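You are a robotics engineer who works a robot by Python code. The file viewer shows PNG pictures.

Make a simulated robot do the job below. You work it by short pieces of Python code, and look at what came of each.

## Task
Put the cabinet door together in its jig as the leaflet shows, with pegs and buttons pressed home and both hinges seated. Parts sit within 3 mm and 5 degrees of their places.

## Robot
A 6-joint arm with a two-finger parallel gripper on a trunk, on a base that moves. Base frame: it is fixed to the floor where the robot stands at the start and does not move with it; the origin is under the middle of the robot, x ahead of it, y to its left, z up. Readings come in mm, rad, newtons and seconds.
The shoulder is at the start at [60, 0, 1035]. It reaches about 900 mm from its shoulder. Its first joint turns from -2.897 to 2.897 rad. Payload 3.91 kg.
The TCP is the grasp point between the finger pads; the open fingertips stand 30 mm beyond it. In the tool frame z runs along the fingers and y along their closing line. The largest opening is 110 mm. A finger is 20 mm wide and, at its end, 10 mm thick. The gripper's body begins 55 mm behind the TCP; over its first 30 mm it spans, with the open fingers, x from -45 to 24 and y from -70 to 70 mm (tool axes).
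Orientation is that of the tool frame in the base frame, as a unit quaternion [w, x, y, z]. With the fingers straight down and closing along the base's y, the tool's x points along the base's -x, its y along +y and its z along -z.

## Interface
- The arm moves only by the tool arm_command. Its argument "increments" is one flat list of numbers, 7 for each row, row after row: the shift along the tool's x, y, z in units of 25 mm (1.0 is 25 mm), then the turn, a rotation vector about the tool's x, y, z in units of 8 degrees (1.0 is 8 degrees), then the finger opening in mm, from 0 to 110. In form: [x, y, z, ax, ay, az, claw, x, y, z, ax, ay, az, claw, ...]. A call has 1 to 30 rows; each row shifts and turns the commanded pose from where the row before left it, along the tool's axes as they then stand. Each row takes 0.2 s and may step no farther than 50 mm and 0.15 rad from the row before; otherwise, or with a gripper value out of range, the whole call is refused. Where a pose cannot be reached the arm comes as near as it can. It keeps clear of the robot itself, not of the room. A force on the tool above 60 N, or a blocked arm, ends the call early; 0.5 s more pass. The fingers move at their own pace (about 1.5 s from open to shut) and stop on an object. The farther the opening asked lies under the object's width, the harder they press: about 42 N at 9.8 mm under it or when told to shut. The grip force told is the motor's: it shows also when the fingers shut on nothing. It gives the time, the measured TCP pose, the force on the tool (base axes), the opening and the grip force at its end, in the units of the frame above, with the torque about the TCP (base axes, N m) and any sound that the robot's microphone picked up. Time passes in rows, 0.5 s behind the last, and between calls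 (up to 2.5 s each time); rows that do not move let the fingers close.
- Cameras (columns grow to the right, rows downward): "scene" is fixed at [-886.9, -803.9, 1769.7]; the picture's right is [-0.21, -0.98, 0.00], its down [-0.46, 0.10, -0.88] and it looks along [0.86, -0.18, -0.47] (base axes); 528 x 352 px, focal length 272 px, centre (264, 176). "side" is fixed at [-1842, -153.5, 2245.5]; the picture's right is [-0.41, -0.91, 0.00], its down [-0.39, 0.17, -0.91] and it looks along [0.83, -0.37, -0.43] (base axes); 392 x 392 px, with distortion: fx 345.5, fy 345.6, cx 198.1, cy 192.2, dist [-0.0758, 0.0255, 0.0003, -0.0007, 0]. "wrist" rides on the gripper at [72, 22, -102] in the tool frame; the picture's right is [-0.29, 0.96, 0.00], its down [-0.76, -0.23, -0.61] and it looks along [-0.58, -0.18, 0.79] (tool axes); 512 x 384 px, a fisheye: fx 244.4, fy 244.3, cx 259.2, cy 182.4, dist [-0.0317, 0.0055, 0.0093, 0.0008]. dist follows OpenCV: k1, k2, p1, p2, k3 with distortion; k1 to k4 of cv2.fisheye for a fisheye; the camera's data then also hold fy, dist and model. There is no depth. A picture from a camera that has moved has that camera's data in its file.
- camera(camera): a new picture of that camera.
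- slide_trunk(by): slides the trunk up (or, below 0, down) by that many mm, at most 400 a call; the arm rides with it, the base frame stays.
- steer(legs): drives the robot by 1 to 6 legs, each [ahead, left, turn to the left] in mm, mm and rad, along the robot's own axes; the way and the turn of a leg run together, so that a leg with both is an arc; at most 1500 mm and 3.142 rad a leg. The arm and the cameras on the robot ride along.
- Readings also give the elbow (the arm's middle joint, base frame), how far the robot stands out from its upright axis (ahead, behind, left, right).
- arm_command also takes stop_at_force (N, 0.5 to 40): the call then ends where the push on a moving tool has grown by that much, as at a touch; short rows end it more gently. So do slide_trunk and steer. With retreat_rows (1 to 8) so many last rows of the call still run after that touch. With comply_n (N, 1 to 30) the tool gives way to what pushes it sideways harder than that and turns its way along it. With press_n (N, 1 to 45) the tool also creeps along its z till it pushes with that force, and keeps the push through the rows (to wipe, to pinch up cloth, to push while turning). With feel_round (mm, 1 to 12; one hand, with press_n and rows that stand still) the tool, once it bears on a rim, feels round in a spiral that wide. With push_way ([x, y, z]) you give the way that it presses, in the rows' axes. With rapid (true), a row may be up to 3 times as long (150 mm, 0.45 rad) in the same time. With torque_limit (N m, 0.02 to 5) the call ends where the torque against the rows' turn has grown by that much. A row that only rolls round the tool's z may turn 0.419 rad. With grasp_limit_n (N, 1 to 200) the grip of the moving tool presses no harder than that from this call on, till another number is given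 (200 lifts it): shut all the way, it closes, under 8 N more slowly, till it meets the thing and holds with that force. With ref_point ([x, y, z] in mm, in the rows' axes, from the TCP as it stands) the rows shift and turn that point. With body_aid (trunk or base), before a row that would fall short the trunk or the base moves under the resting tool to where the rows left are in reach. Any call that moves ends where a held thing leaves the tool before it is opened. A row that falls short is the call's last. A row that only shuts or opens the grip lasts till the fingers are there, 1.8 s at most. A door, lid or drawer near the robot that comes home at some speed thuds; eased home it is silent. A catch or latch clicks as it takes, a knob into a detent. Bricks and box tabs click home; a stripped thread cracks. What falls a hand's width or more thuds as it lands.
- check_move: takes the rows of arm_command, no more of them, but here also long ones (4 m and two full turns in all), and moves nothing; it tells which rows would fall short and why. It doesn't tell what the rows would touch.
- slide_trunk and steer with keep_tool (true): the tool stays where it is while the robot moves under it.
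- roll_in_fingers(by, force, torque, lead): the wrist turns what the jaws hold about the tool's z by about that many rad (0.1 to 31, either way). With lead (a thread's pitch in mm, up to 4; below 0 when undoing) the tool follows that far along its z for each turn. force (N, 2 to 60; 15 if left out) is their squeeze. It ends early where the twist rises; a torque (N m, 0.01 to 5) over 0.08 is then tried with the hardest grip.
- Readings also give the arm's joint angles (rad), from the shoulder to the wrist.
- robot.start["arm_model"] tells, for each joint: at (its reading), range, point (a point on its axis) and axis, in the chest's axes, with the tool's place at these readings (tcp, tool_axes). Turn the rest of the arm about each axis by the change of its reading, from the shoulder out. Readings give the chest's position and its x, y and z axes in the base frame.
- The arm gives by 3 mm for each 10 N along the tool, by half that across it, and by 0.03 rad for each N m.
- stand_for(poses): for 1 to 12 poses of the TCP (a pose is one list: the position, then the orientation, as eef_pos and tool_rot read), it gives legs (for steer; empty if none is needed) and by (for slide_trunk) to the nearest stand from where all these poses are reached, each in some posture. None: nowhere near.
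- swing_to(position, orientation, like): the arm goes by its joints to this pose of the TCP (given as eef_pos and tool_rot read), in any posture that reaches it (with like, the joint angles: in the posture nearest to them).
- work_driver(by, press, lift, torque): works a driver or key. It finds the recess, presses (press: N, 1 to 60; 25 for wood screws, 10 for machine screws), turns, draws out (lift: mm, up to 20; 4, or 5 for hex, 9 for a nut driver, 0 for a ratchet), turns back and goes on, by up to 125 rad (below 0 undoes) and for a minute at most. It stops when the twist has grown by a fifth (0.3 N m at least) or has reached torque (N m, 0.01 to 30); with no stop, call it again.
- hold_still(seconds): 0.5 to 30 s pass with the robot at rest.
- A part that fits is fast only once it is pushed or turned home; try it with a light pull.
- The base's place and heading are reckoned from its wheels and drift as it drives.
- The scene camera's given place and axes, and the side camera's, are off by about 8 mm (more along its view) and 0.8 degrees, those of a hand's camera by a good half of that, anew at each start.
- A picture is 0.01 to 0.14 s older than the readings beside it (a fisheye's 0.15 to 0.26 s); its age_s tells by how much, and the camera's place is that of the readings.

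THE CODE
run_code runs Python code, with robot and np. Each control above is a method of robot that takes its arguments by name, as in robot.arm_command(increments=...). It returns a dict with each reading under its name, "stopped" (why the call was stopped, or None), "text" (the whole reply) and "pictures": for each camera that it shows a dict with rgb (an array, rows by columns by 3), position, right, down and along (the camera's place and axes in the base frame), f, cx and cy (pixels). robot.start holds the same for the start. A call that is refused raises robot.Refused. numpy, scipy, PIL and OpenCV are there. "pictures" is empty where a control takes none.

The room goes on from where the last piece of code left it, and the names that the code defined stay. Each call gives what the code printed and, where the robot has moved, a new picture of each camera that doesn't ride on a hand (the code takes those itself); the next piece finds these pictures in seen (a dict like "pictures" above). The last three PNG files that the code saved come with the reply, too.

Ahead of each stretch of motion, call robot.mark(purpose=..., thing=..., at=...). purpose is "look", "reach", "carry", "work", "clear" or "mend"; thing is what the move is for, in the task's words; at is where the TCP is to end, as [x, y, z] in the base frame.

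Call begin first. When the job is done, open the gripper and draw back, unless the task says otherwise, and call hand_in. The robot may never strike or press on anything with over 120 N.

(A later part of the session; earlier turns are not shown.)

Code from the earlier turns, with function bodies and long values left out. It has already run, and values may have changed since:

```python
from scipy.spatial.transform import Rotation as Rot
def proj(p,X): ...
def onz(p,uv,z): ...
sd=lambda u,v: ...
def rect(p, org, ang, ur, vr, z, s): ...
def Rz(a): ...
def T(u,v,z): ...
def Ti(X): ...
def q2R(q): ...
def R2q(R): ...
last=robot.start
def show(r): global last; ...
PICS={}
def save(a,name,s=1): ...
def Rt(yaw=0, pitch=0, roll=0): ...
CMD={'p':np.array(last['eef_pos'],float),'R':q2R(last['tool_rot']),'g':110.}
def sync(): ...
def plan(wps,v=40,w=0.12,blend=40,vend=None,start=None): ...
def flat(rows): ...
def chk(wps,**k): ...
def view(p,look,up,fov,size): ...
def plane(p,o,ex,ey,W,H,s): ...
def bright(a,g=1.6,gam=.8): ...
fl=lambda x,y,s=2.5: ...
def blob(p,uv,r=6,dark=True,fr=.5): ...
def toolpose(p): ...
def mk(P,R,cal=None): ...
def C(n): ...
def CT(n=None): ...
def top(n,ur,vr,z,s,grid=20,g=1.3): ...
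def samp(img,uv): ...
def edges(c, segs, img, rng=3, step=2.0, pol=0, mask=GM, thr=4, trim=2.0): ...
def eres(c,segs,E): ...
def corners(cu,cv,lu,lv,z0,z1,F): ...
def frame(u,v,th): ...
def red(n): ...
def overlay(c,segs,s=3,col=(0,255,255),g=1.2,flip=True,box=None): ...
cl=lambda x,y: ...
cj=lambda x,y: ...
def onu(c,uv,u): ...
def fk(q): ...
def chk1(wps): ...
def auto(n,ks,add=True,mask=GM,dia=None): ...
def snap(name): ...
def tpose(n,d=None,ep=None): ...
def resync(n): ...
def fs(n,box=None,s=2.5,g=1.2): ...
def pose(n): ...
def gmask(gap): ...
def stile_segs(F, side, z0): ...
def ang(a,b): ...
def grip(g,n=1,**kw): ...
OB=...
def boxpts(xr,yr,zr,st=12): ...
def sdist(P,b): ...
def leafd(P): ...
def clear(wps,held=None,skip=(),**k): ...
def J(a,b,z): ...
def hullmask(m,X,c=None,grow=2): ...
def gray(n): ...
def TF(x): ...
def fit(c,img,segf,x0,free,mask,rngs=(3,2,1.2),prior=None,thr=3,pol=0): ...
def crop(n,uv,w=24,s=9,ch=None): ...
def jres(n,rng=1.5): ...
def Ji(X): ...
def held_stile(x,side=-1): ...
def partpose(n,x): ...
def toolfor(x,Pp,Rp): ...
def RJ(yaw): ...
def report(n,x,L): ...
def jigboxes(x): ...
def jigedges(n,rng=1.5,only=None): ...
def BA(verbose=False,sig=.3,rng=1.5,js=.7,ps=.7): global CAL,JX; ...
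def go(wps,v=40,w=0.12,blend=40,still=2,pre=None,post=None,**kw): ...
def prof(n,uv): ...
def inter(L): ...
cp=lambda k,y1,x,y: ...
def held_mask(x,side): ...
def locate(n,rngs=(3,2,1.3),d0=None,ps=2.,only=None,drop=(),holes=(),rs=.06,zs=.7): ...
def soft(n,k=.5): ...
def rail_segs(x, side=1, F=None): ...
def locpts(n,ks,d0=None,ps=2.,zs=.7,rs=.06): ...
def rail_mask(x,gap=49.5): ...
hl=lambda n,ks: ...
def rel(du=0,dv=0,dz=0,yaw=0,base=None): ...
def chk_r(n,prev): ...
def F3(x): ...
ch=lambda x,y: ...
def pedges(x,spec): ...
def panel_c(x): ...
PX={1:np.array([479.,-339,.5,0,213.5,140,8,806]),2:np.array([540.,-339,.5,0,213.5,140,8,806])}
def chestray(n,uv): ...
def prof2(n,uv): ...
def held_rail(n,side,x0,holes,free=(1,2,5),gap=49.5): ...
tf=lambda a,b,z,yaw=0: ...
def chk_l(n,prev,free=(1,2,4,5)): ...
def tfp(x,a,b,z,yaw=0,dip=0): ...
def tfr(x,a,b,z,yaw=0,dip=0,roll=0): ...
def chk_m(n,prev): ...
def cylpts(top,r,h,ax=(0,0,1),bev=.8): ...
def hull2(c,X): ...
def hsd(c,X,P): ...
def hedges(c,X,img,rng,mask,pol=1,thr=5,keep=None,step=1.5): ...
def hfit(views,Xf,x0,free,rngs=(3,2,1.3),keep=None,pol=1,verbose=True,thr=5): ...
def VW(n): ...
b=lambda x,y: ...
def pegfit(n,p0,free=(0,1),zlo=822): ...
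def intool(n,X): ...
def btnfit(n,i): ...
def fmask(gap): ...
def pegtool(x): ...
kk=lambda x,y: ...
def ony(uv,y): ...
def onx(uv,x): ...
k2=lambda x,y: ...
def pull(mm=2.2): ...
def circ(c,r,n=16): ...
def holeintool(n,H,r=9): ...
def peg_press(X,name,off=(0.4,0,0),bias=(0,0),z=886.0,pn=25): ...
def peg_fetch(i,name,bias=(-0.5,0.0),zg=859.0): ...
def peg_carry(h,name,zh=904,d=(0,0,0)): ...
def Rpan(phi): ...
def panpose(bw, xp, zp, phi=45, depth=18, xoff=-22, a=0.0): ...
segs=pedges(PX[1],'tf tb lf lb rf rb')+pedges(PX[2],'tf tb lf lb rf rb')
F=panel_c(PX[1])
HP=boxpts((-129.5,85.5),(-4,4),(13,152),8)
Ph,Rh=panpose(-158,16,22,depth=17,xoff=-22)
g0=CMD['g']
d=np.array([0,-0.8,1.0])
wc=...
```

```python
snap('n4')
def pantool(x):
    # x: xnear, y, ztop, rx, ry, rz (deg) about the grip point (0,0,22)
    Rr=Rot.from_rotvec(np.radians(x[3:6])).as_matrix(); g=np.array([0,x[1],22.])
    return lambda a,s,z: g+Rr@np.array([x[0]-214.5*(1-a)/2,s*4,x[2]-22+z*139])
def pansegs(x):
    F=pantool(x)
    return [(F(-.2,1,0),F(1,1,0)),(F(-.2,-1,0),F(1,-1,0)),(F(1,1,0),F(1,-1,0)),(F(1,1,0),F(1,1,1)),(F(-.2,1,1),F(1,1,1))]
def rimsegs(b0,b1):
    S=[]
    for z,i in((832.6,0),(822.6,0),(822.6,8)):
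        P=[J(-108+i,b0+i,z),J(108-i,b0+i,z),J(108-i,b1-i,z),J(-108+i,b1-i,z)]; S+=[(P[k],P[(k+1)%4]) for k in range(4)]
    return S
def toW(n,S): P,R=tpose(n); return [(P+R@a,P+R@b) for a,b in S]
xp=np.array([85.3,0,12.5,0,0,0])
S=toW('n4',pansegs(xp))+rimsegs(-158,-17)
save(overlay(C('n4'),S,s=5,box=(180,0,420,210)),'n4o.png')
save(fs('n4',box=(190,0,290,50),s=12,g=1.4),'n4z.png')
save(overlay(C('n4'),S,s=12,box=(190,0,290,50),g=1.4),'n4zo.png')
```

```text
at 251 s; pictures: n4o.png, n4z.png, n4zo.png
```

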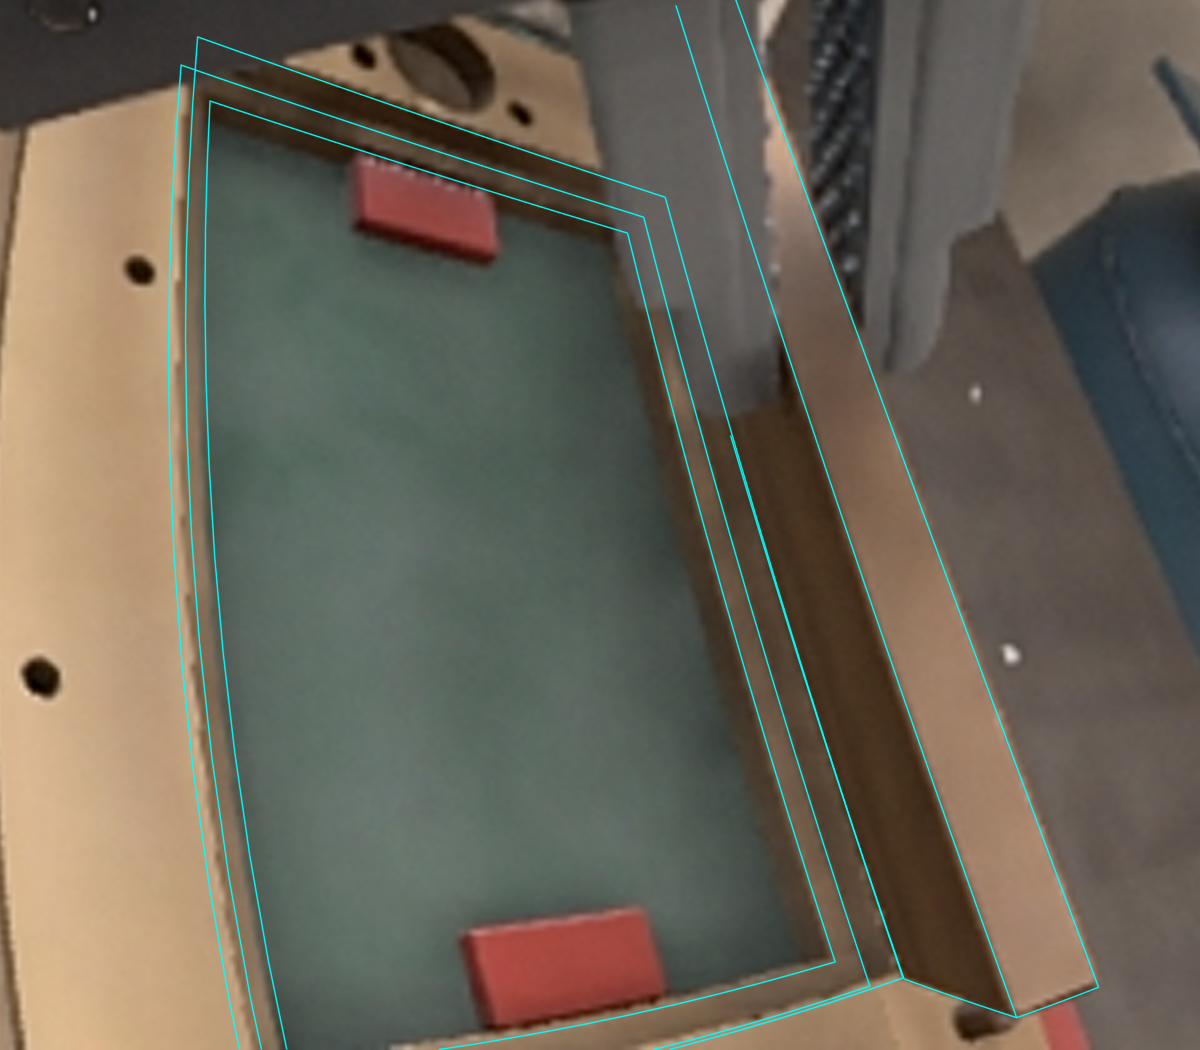

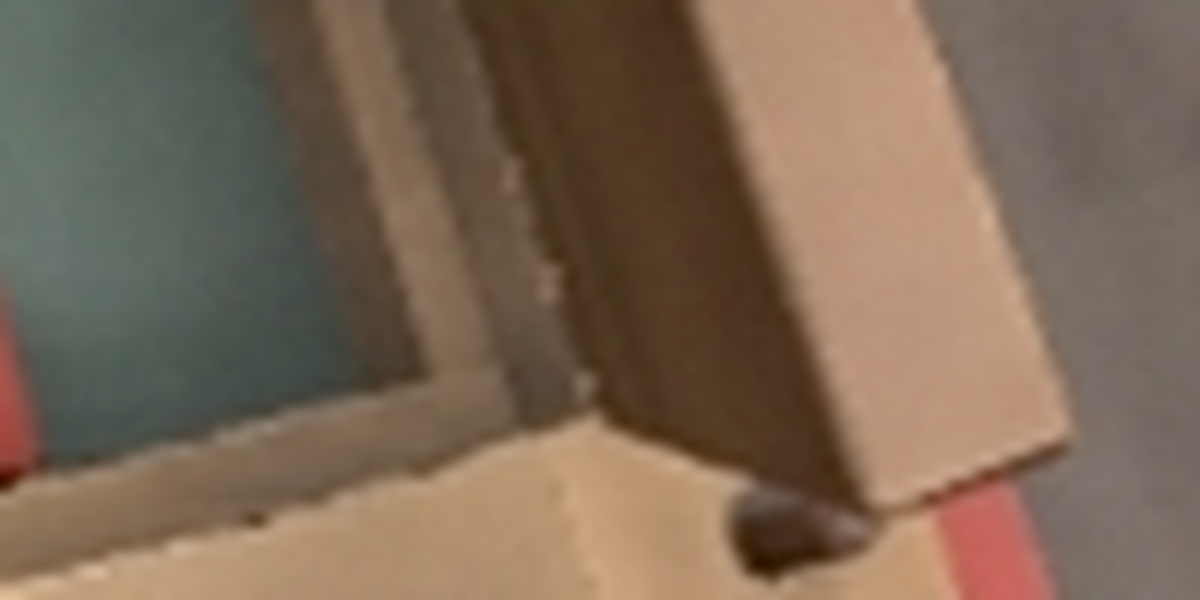

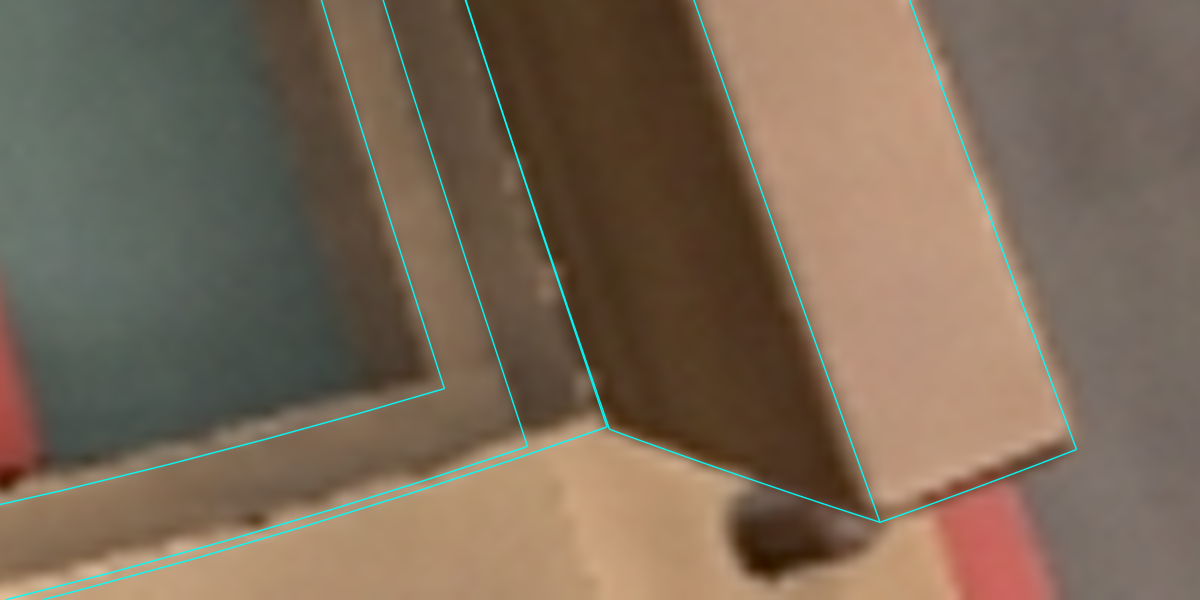

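```python
def panmeas(n,b0,b1,xp0):
    m=fmask(8.4)|gmask(8.4) if 'fmask' in globals() else gmask(8.4)
    img=gray(n)
    x=fit(CT(n),img,pansegs,xp0,[0,1,3,4,5],m,prior=[3,1,1,1,.7,.5])
    c=C(n)
    def wall(y): return [(J(-108+y[0],b0+8,832.6),J(-108+y[0],b0+75,832.6)),(J(-100+y[1],b0+12,822.6),J(-100+y[1],b0+45,822.6)),(J(-90,b0+8+y[2],822.6),J(20,b0+8+y[2],822.6)),(J(-90,b0+y[3],822.6),J(20,b0+y[3],822.6))]
    y=fit(c,img,wall,[0,0,0,0],[0,1,2,3],m,prior=[5]*4)
    P,R=tpose(n);F=pantool(x)
    for nm,k in(('near pivot',(1,1,1)),('far pivot',(-1,1,1)),('near top',(1,1,0)),('far top',(-1,1,0))): print(nm,Ji(P+R@F(*k)).round(2))
    return x,y
xp,yw=panmeas('n4',-158,-17,[85.3,0,12.5,0,0,0])
for h in((-41,9),(39,-9)):
    uv,rad=blob(PICS['n4'],proj(C('n4'),J(*h,832.6))[0],6); print(Ji(onz(C('n4'),[uv],832.6)[0]).round(2),rad)
```

```text
fit [84.67  0.05 12.5  -0.12  0.47  0.04] sd [0.06 0.07 0.03 0.18 0.07] n 174 med 0.24 {0: (53, -0.21), 1: (52, 0.51), 2: (8, 0.01), 3: (11, -0.06), 4: (50, -0.02)}
fit [1.62 1.77 0.81 0.44] sd [0.12 0.14 0.08 0.09] n 116 med 0.08 {0: (18, -0.03), 1: (11, -0.05), 2: (44, 0.01), 3: (43, 0.01)}
near pivot [-107.49 -139.98  848.37]
far pivot [ 107.   -140.89  846.53]
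near top [-106.23  -42.1   947.06]
far top [108.26 -43.01 945.21]
[-38.76  10.46 832.6 ] 3.528378285600818
[ 41.65  -7.24 832.6 ] 2.783081127780068
at 251 s; pictures: none, as the robot has not moved
```

```python
print(Ji(CMD['p']).round(2),Ji(tpose('n4')[0]).round(2))
Pm=Ji(tpose('n4')[0])
w=[(J(Pm[0]+1.9,Pm[1]-4.5,Pm[2]-12),Rh,0),(J(Pm[0]+1.9,Pm[1]-9,Pm[2]-26.5),Rh,0)]
r=go(w,v=5,blend=3,stop_at_force=3)
snap('n5'); xp,yw=panmeas('n5',-158,-17,xp)
S=toW('n5',pansegs(xp))+rimsegs(-158,-17)
save(fs('n5',box=(190,0,290,50),s=12,g=1.4),'n5z.png')
save(overlay(C('n5'),S,s=5,box=(180,0,420,210)),'n5o.png')
```

```text
[-22.   -37.35 954.91] [-21.61 -36.5  958.02]
stop stopped in row 6: the force on the tool changed by as much as was asked; the commanded pose now lies on the row's line, as far along as the tool got | t 252.3 | tab [ 227.115 -824.993  941.6  ] | F [0.7, 0.3, -1.7] M [0.1, 0.03, 0.01] | gap 8.4 41.4 | q [0.541, 0.564, 0.0, 1.847, -1.241, 0.696, 0.454]
t: 252.3
eef_pos: [754.9, -853.1, 941.6]
tool_rot: [0.052, -0.131, 0.915, -0.378]
ft_force: [0.7, 0.3, -1.7]
wrist_torque: [0.1, 0.03, 0.01]
finger_gap: 8.4
grasp_force: 41.4
joint angles: [0.541, 0.564, 0.0, 1.847, -1.241, 0.696, 0.454]
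elbow: [519.5, -662.7, 1358.2]
joints allow a turn about the tool's z of: [2.443, -3.491]
trunk travel left (down, up): [-475.0, 115.0]
robot x, y, heading: [297.2, -643.4, 0.289]
stands out: [437.0, 296.0, 296.0, 367.0]
chest position: [299.0, -637.8, 1033.4]
chest axes: [[0.9589, 0.2838, -0.0006], [-0.2838, 0.9589, 0.0002], [0.0006, 0.0, 1.0]]
stopped in row 6: the force on the tool changed by as much as was asked; the commanded pose now lies on the row's line, as far along as the tool got
fit [84.68  0.01 12.5  -0.01  0.37  0.31] sd [0.08 0.07 0.03 0.18 0.06] n 179 med 0.18 {0: (53, -0.17), 1: (52, 0.64), 2: (8, -0.01), 3: (11, -0.07), 4: (55, 0.0)}
fit [0.9  0.72 1.13 2.49] sd [0.12 0.23 0.08 0.08] n 124 med 0.09 {0: (19, 0.0), 1: (12, -0.04), 2: (47, 0.01), 3: (46, -0.02)}
near pivot [-106.39 -145.15  831.81]
far pivot [ 108.11 -146.57  830.68]
near top [-105.21  -47.12  930.35]
far top [109.28 -48.55 929.22]
at 252 s; pictures: scene, side, n5z.png, n5o.png
```

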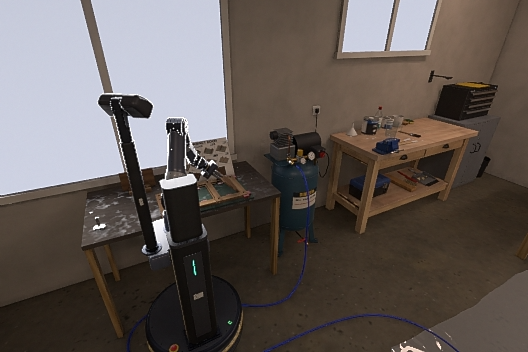

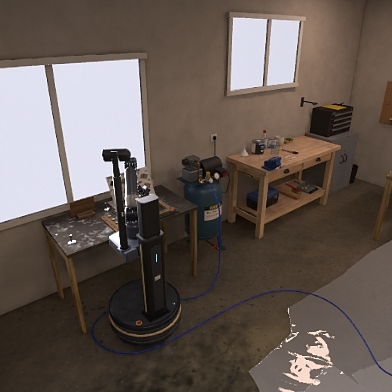

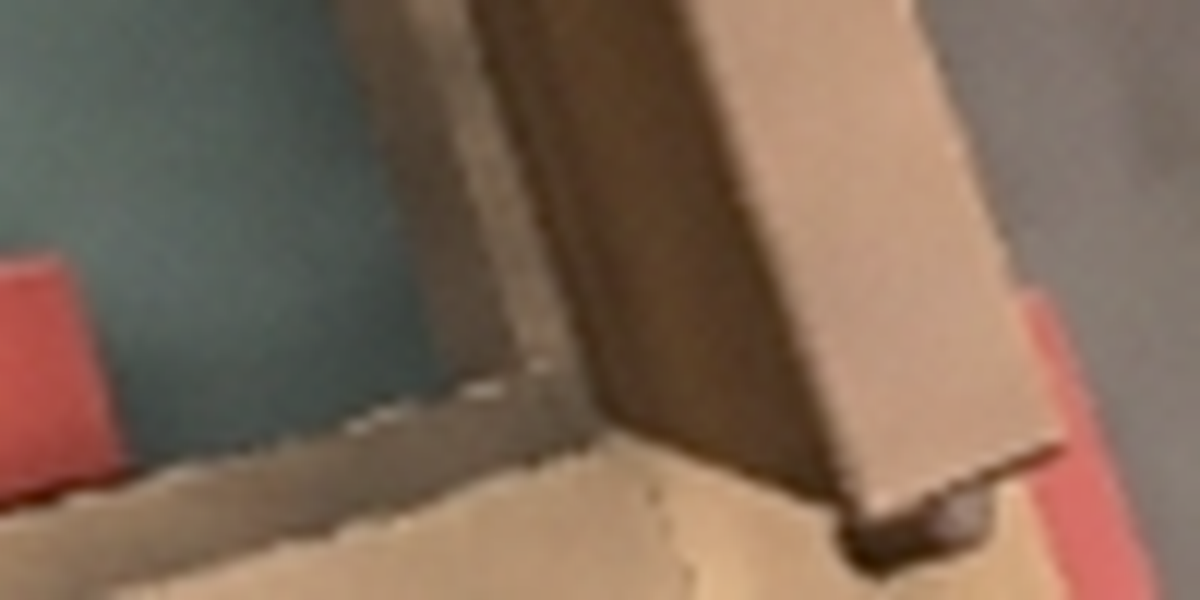

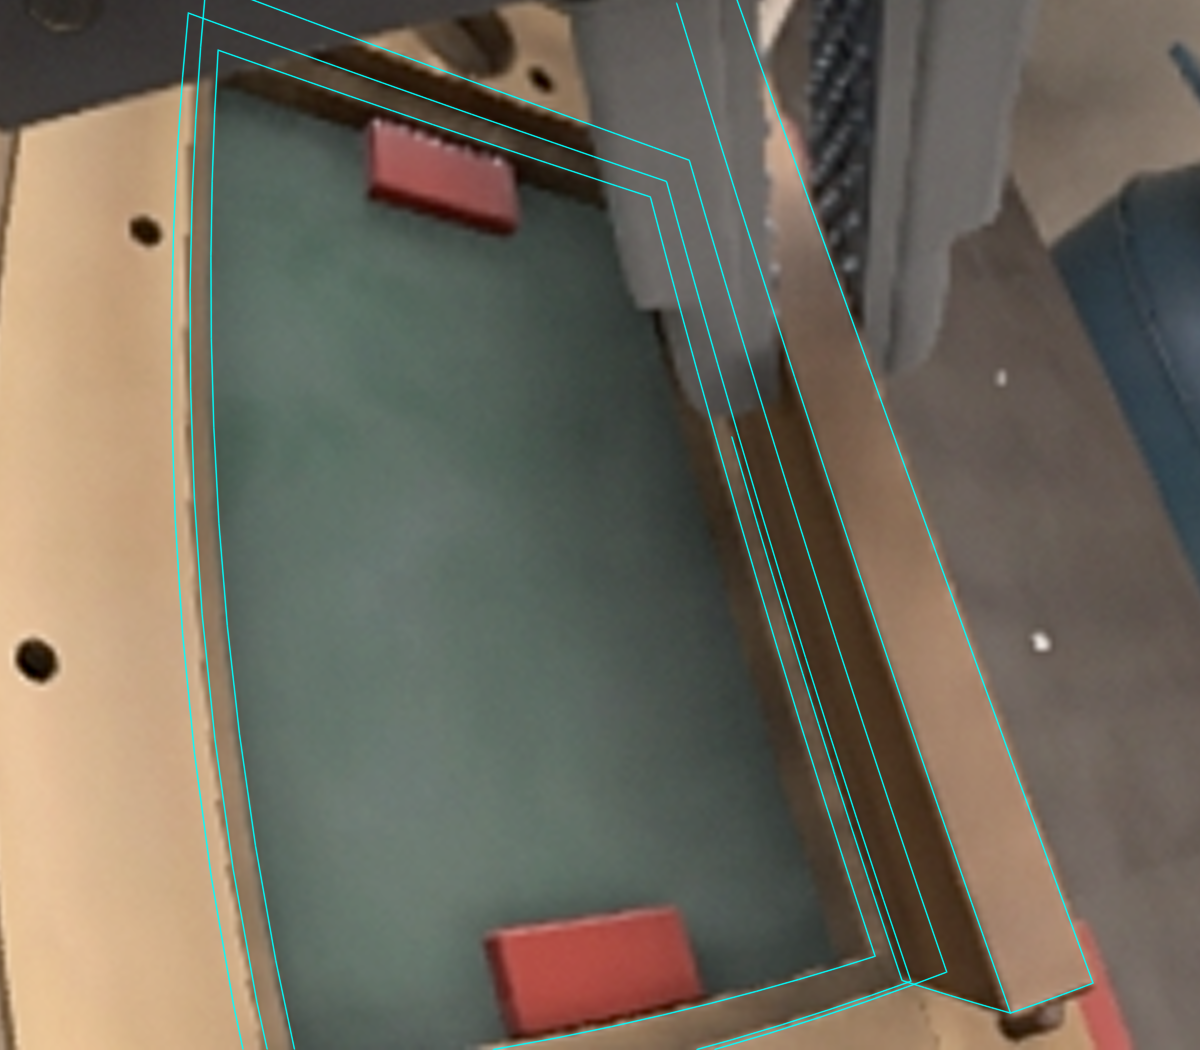

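```python
snap('n6'); xp,yw=panmeas('n6',-158,-17,xp)
print(Ji(CMD['p']).round(2),Ji(tpose('n6')[0]).round(2),Ji(last['eef_pos']).round(2))
save(fs('n6',box=(205,0,265,30),s=20,g=1.4),'n6z.png')
a=PICS['n6']['rgb'].astype(float).mean(2)
for y in range(4,24): print(y,' '.join('%3d'%v for v in a[y,226:256]))
print(proj(C('n6'),[J(-108,-146,832.6),J(-107,-146,832.6),J(-108,-130,832.6)]))
```

```text
fit [84.68  0.01 12.5  -0.01  0.39  0.3 ] sd [0.08 0.06 0.03 0.18 0.06] n 179 med 0.17 {0: (53, -0.16), 1: (52, 0.63), 2: (8, -0.0), 3: (11, -0.07), 4: (55, 0.0)}
fit [0.87 0.7  1.15 2.5 ] sd [0.12 0.19 0.08 0.08] n 123 med 0.1 {0: (18, 0.0), 1: (12, -0.02), 2: (47, 0.02), 3: (46, -0.0)}
near pivot [-106.42 -145.14  831.83]
far pivot [ 108.07 -146.58  830.63]
near top [-105.21  -47.11  930.37]
far top [109.28 -48.55 929.17]
[-20.72 -41.41 941.6 ] [-20.58 -41.71 941.59] [-20.72 -41.41 941.6 ]
4  96  98 101 104 103 102 103 100  89  89  85  85  85  84  87  85  84  84  85  85  85  85  85  86  85  86  85  85  85  86
5  94  95  98 100 103 102 101  98  81  89  86  85  84  84  85  84  83  84  85  85  84  84  84  83  86  87  87  86  86  89
6  92  93  96  98 100 102 100  95  84  89  86  86  83  82  83  83  82  83  84  84  83  84  84  84  85  90  91  90  93  92
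7  94  94  97  99  99 100 100  97  91  84  83  83  81  82  82  84  83  83  82  84  85  85  85  84  85  91  92  83  74  57
8  96  96  96  97  97  97  95  95  86  68  81  82  80  81  81  82  83  83  83  82  85  87  85  87  88  84  74  52  41  39
9  58  80  96  96  95  95  94  93  84  73  80  81  80  80  80  80  84  86  85  84  86  91  91  84  70  54  45  41  43  44
10  25  29  50  72  87  95  97  94  85  79  78  75  75  76  82  81  84  83  84  68  72  71  64  52  42  42  43  46  44  43
11  27  28  28  32  38  50  70  84  88  83  77  73  73  75  80  77  80  64  53  33  40  41  42  42  44  44  44  46  45  44
12  29  29  29  29  28  26  27  42  57  67  74  75  72  64  60  37  42  36  35  35  39  41  43  44  45  45  44  46  45  45
13  28  28  29  30  29  28  26  25  25  29  38  55  64  54  42  32  33  35  37  40  40  42  44  46  45  46  45  45  45  47
14  28  29  29  28  29  30  28  27  25  24  22  24  32  38  37  38  35  37  40  41  41  41  44  45  46  46  45  45  45  48
15  29  29  29  30  30  31  29  28  27  26  26  25  19  22  35  39  38  38  41  41  42  43  44  43  45  47  46  44  43  51
16  28  28  29  30  29  30  30  31  28  26  26  27  23  19  26  39  41  37  38  41  42  43  44  45  46  43  39  33  33  42
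17  27  28  28  28  29  29  30  30  27  25  26  26  26  20  26  39  43  41  41  44  44  45  60  70  65  47  29  27  28  30
18  26  27  27  28  30  30  31  29  28  26  25  25  26  21  24  35  44  44  45  45  42  40  44  35  31  27  28  29  29  30
19  26  26  27  29  29  30  32  31  29  27  25  26  26  24  22  33  48  52  60  62  38  36  32  30  30  31  31  30  29  30
20  26  27  27  28  29  29  29  31  29  28  26  25  27  25  20  29  47  50  51  49  42  36  33  32  34  33  32  30  29  28
21  26  26  27  27  28  29  30  31  29  30  26  24  26  25  21  27  45  54  54  53  52  34  33  34  32  34  35  34  28  30
22  27  27  26  27  28  30  31  31  30  30  28  24  25  28  23  20  36  56  57  56  57  36  34  34  34  34  34  32  30  29
23  25  25  26  27  29  29  31  30  31  31  27  25  24  26  23  19  32  50  54  53  56  46  36  34  34  35  35  33  31  30
[[237.483  12.336]
 [237.78   13.21 ]
 [248.156   8.536]]
at 252 s; pictures: n6z.png
```

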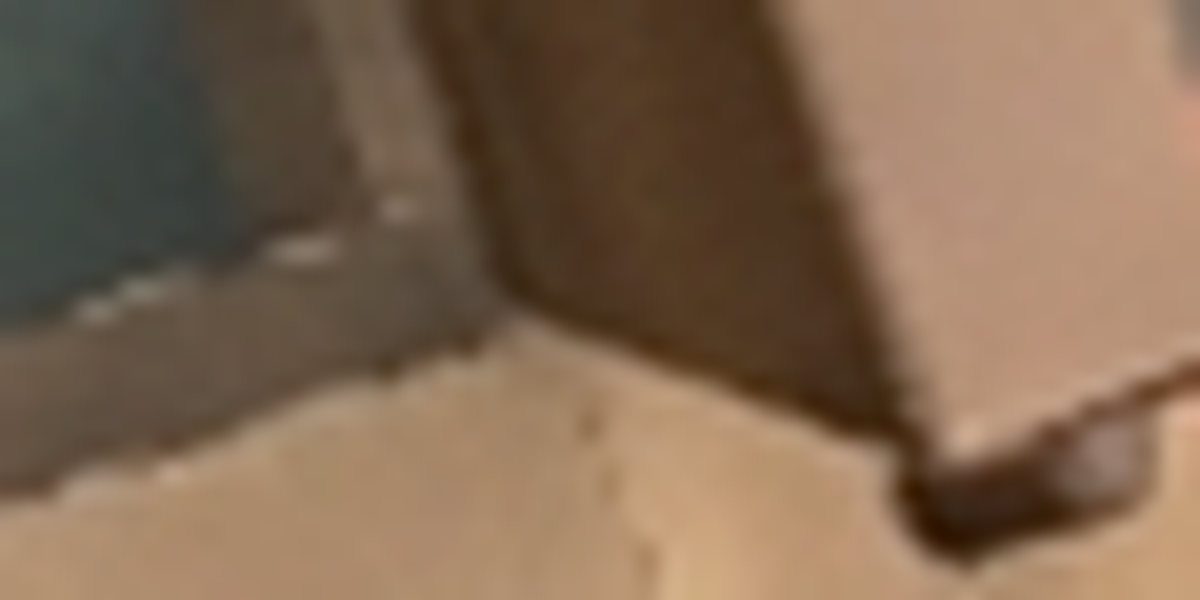

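```python
Pc=Ji(CMD['p'])
w=[(J(Pc[0]-0.8,Pc[1]-0.5,Pc[2]+0.2),Rh,0),(J(Pc[0]-0.8,Pc[1]-4.5,Pc[2]-11),Rh,0)]
rows1,e1=plan(w[:1],v=5); rows2,e2=plan(w[1:],v=3,start=e1)
rows=np.vstack([rows1,[[0,0,0,0,0,0,0]],rows2,[[0,0,0,0,0,0,0]]*2])
r=show(robot.arm_command(increments=flat(rows),stop_at_force=3)); 
if r['stopped']: sync()
else: CMD['p'],CMD['R'],CMD['g']=e2
print(Ji(r['eef_pos']).round(2))
snap('n7'); xp,yw=panmeas('n7',-158,-17,xp)
save(fs('n7',box=(205,0,265,30),s=20,g=1.4),'n7z.png')
```

```text
stop None | t 254.5 | tab [ 227.743 -828.06   931.3  ] | F [-0.4, -0.1, -0.1] M [-0.04, 0.0, -0.05] | gap 8.4 41.7 | q [0.546, 0.595, 0.0, 1.848, -1.3, 0.688, 0.518]
[-20.15 -44.49 931.3 ]
fit [84.75  0.2  12.5  -0.21  0.61  0.02] sd [0.1  0.07 0.06 0.22 0.09] n 173 med 0.39 {0: (52, -0.27), 1: (51, 0.43), 2: (8, -0.11), 3: (11, -0.24), 4: (51, 0.04)}
fit [1.5  1.16 2.59 6.87] sd [0.11 0.15 0.11 0.14] n 112 med 0.26 {0: (17, -0.03), 1: (12, -0.0), 2: (39, 0.0), 3: (44, 0.03)}
near pivot [-106.25 -148.37  822.56]
far pivot [ 108.23 -149.91  820.64]
near top [-104.67  -49.74  920.49]
far top [109.82 -51.28 918.57]
at 255 s; pictures: scene, side, n7z.png
```

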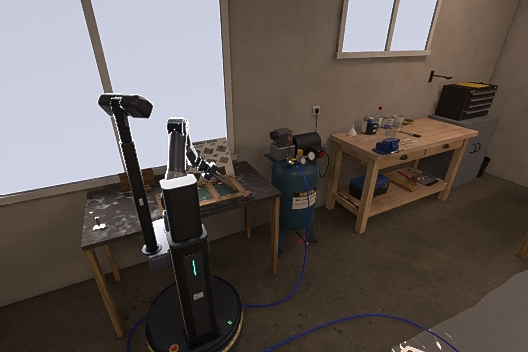

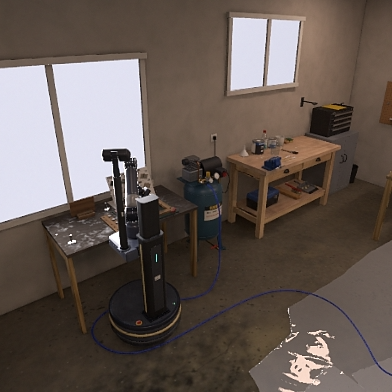

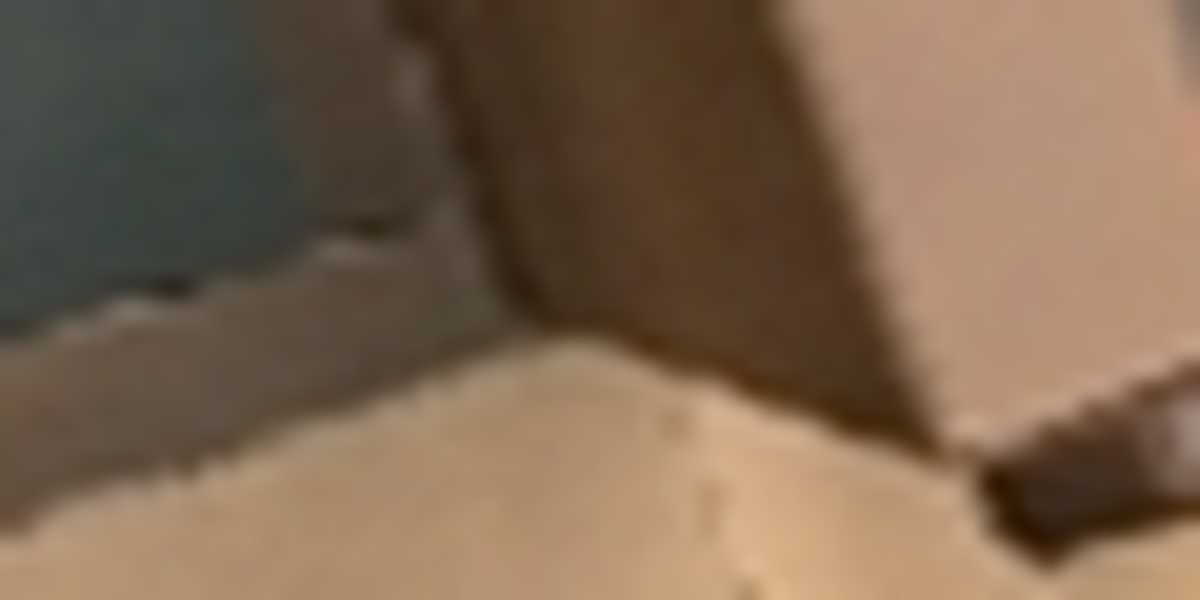

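```python
def lay_plan(n,xp,bwall,z0,g=36.,h=15.,push=2.):
    P,R=tpose(n);F=pantool(xp)
    piv=Ji(P+R@F(0,1,1)); topc=Ji(P+R@F(0,1,0)); a0=Ji(P)[0]
    phi0=np.arctan2(topc[2]-piv[2],topc[1]-piv[1]); x0=piv[1]-bwall
    phi1=phi0-(g-8)/2/139; phie=np.arcsin((10+h)/139)
    print('piv',piv.round(1),'x0',round(x0,1),'phi',np.degrees([phi0,phi1,phie]).round(1))
    W=[]
    for t in np.linspace(0,1,7)[1:]:
        ph=phi1+(phie-phi1)*t; x=x0+(8*np.sin(phie)-push-x0)*t
        c=J(a0,bwall+x+139*np.cos(ph),z0+139*np.sin(ph))
        W.append((c-Rh@np.array([0,g/2,xp[2]]),Rh,g))
    return W
W=lay_plan('n7',xp,-157.2,821.6)
print([Ji(x[0]).round(1) for x in W], Ji(CMD['p']).round(1))
g0=CMD['g'];CMD['g']=36; clear(W,skip=('jig',)); chk(W); CMD['g']=g0
```

```text
piv [   1.  -149.1  821.6] x0 8.1 phi [44.8 39.  10.4]
[array([-20. , -39.6, 921.4]), array([-20. , -34.9, 911.6]), array([-20. , -31.1, 901.2]), array([-20. , -28.1, 890.5]), array([-20. , -26. , 879.5]), array([-20. , -24.9, 868.2])] [-21.5 -45.9 930.6]
{('fing', 'table'): (29, [228.0, -808.0, 868.0])}
4 every row is in reach
at 255 s; pictures: scene, side
```

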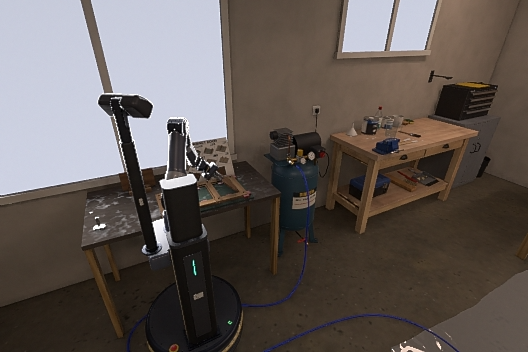

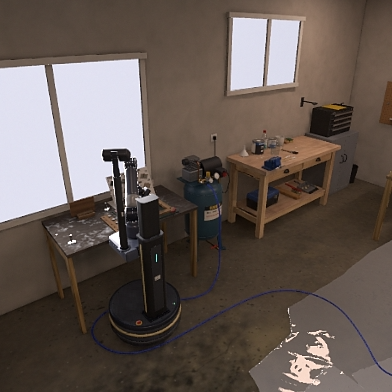

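```python
W=[(p+RJ(0)@[-0.6,0,0],R,g) for p,R,g in W]
robot.mark(purpose='carry',thing='panel',at=W[-1][0].round(1).tolist())
grip(36,1)
r=go(W,v=5,blend=4,stop_at_force=10)
print(Ji(r['eef_pos']).round(2))
snap('n8')
save(overlay(C('n8'),rimsegs(-158,-17)[:4],s=3),'n8.png')
```

```text
stop None | t 255.3 | tab [ 226.961 -829.817  932.4  ] | F [-0.4, 0.5, -0.7] M [0.03, 0.03, 0.0] | gap 36.6 0.4 | q [0.552, 0.595, 0.0, 1.847, -1.29, 0.679, 0.506]
stop None | t 259.1 | tab [ 227.934 -808.026  868.5  ] | F [-0.5, 0.7, -0.3] M [0.0, -0.02, 0.02] | gap 36.2 0.8 | q [0.499, 0.747, 0.0, 1.883, -1.487, 0.674, 0.813]
   mean force: [0.8, 0.89, -1.03]
  err [1.  0.5 0.3] [ 0.13 -0.15  0.06]
[-19.58 -24.46 868.5 ]
at 259 s; pictures: scene, side, n8.png
```

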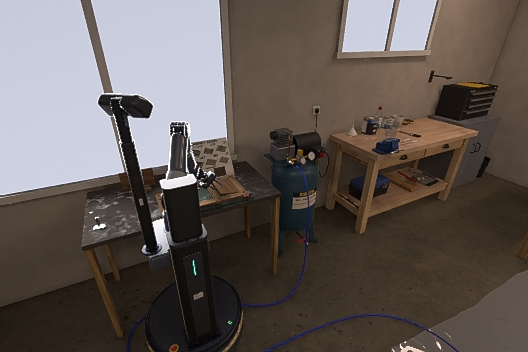

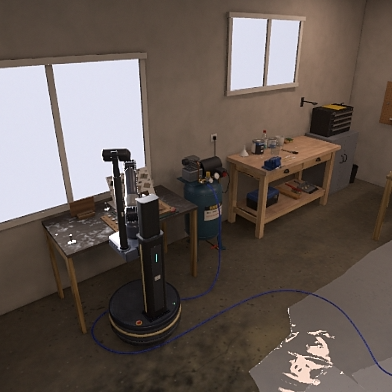

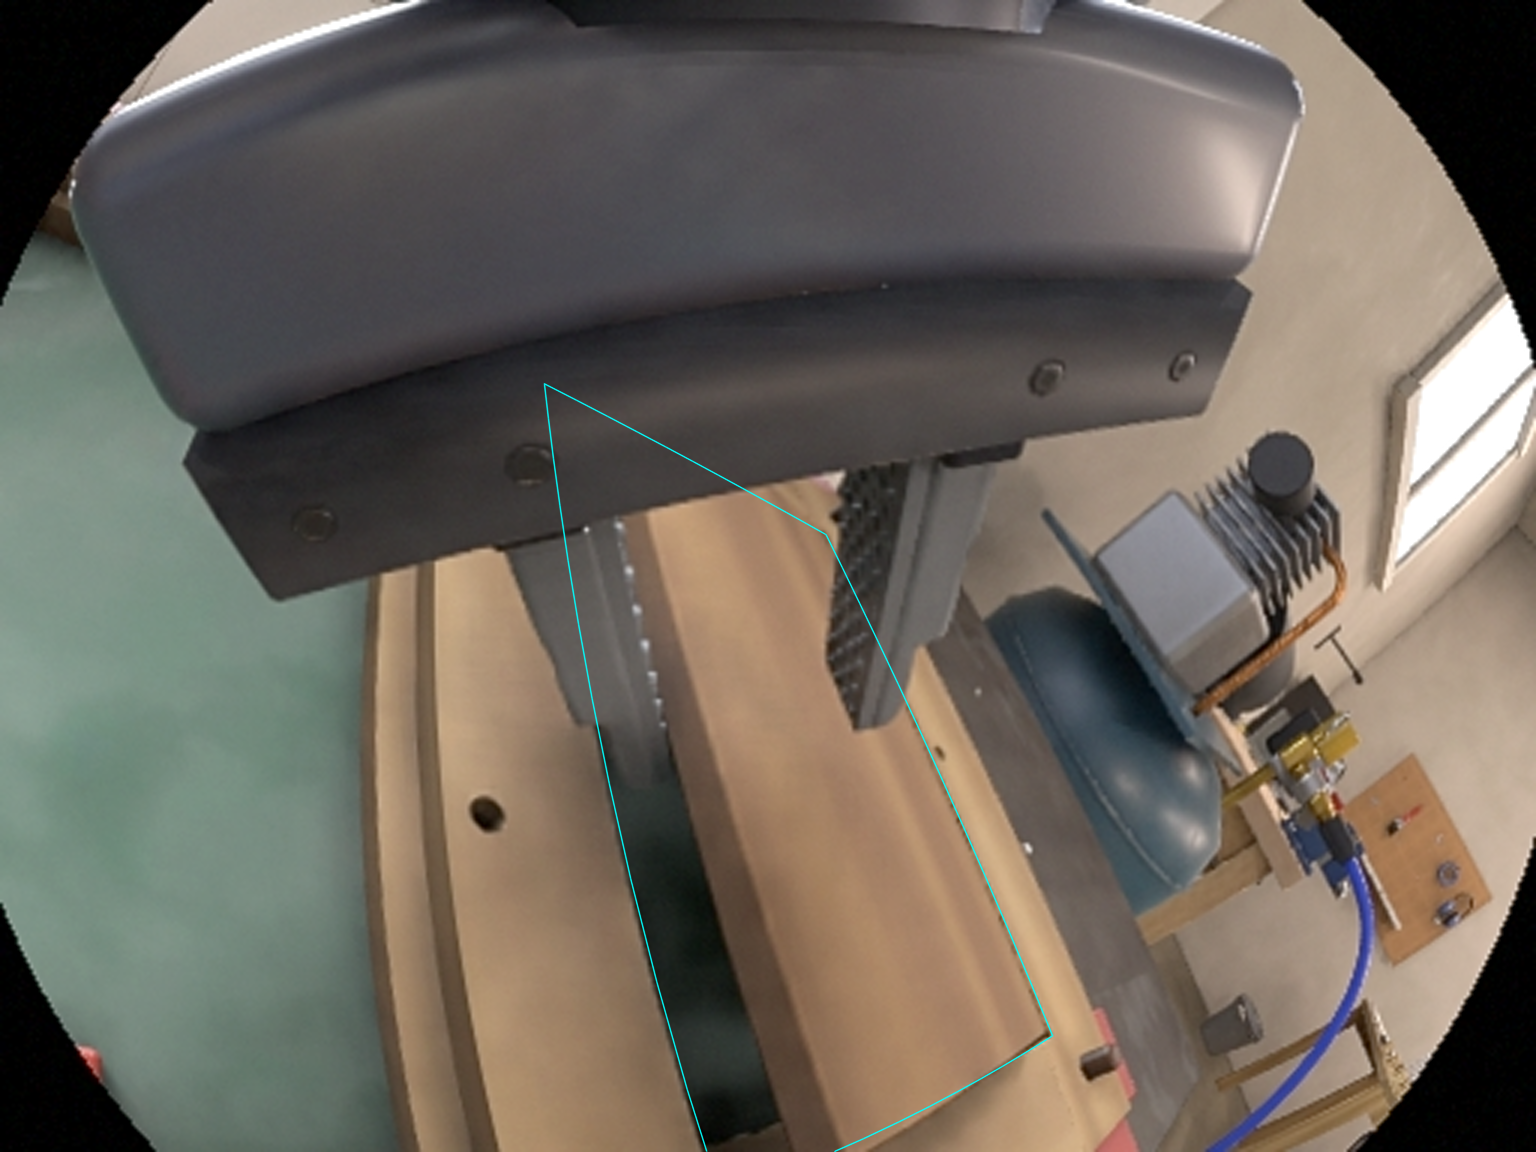

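```python
def laymeas(n,bwall,z0=821.6):
    c=C(n); m=fmask(36)|gmask(36); img=gray(n)
    def sg(y):
        x0,ph,yaw=y[:3]; ph=np.radians(ph); d=np.array([np.cos(ph),np.sin(ph)]); nn=np.array([-np.sin(ph),np.cos(ph)])
        def pt(a,l,t): q=np.array([bwall+x0+a*np.radians(yaw),z0])+d*l+nn*t; return J(a,q[0],q[1])
        return [(pt(-95,139,0),pt(-35,139,0)),(pt(-95,139,8),pt(60,139,8)),(J(-95,bwall+141+y[3],z0+10),J(-40,bwall+141+y[3],z0+10))]
    y=fit(c,img,sg,[1.4,10.6,0,0],[0,1,2,3],m,prior=[4,2,.5,3],rngs=(4,2,1.2))
    save(overlay(c,sg(y),s=5,box=(140,0,380,200)),n+'o.png'); save(fs(n,box=(140,0,230,110),s=9,g=1.2),n+'z.png')
    print('clearance at rim height',round(141+y[3]-(y[0]+138.64),2)); return y
laymeas('n8',-157.2)
```

```text
fit [ 0.16 10.84  0.01 -0.76] sd [0.44 0.13 0.05 0.03] n 188 med 0.1 {0: (53, -0.0), 1: (85, -0.01), 2: (50, -0.01)}
clearance at rim height 1.44
at 259 s; pictures: n8o.png, n8z.png
```

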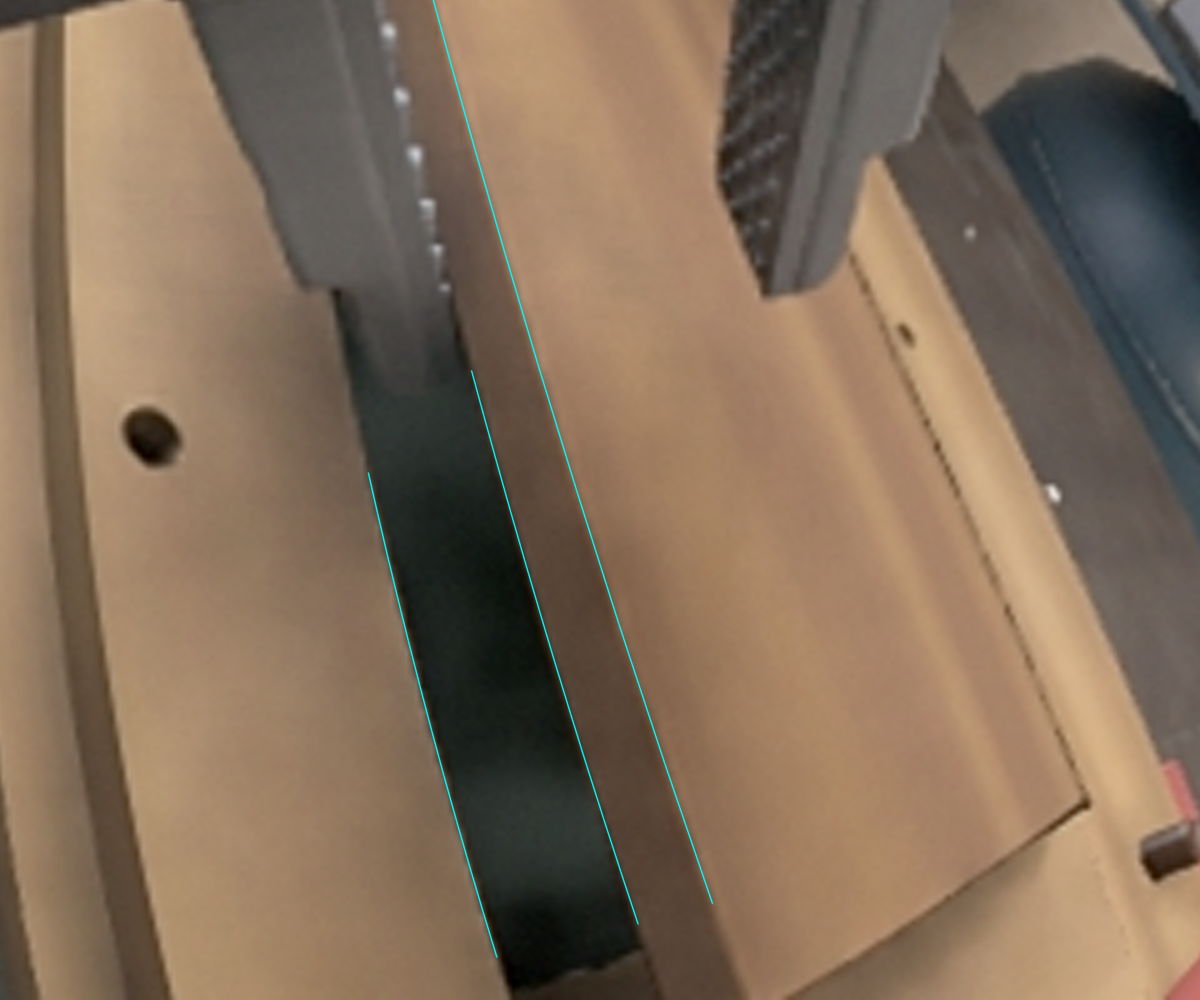

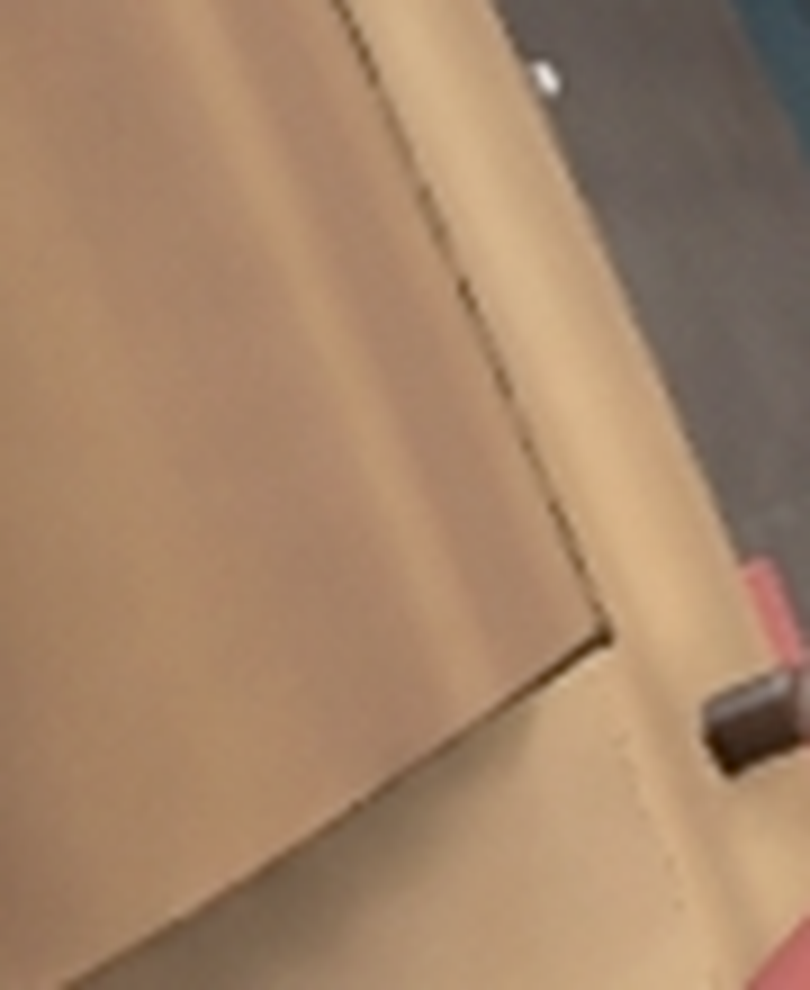

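```python
P0=CMD['p'].copy()
A=P0-Rh@np.array([0,0,11.]); B=A+RJ(0)@[0,9,0.5]; Cc=B+RJ(0)@[0,14,16]
robot.mark(purpose='clear',thing='panel',at=Cc.round(1).tolist())
r=go([(A,Rh,36),(B,Rh,36),(Cc,Rh,36)],v=5,blend=4)
print(r['text'])
snap('n9'); save(fs('n9',s=3),'n9.png')
```

```text
stop None | t 261.8 | tab [ 226.881 -778.342  892.7  ] | F [0.3, 0.2, -0.3] M [0.0, -0.01, -0.01] | gap 36.2 0.2 | q [0.424, 0.66, 0.0, 1.932, -1.381, 0.717, 0.759]
   mean force: [-0.01, 0.24, -0.21]
  err [ 0.5 -0.6  0.3] [ 0.13 -0.15  0.06]
t: 261.8
eef_pos: [742.6, -808.1, 892.7]
tool_rot: [0.055, -0.129, 0.915, -0.378]
ft_force: [0.3, 0.2, -0.3]
mean force: [-0.01, 0.24, -0.21]
wrist_torque: [0.0, -0.01, -0.01]
finger_gap: 36.2
grasp_force: 0.2
joint angles: [0.424, 0.66, 0.0, 1.932, -1.381, 0.717, 0.759]
elbow: [553.2, -650.2, 1342.2]
joints allow a turn about the tool's z of: [2.269, -3.665]
trunk travel left (down, up): [-475.0, 115.0]
robot x, y, heading: [297.2, -643.4, 0.289]
stands out: [439.0, 296.0, 296.0, 330.0]
chest position: [298.9, -637.6, 1033.4]
chest axes: [[0.9589, 0.2838, -0.0006], [-0.2838, 0.9589, 0.0], [0.0005, 0.0002, 1.0]]
at 262 s; pictures: scene, side, n9.png
```

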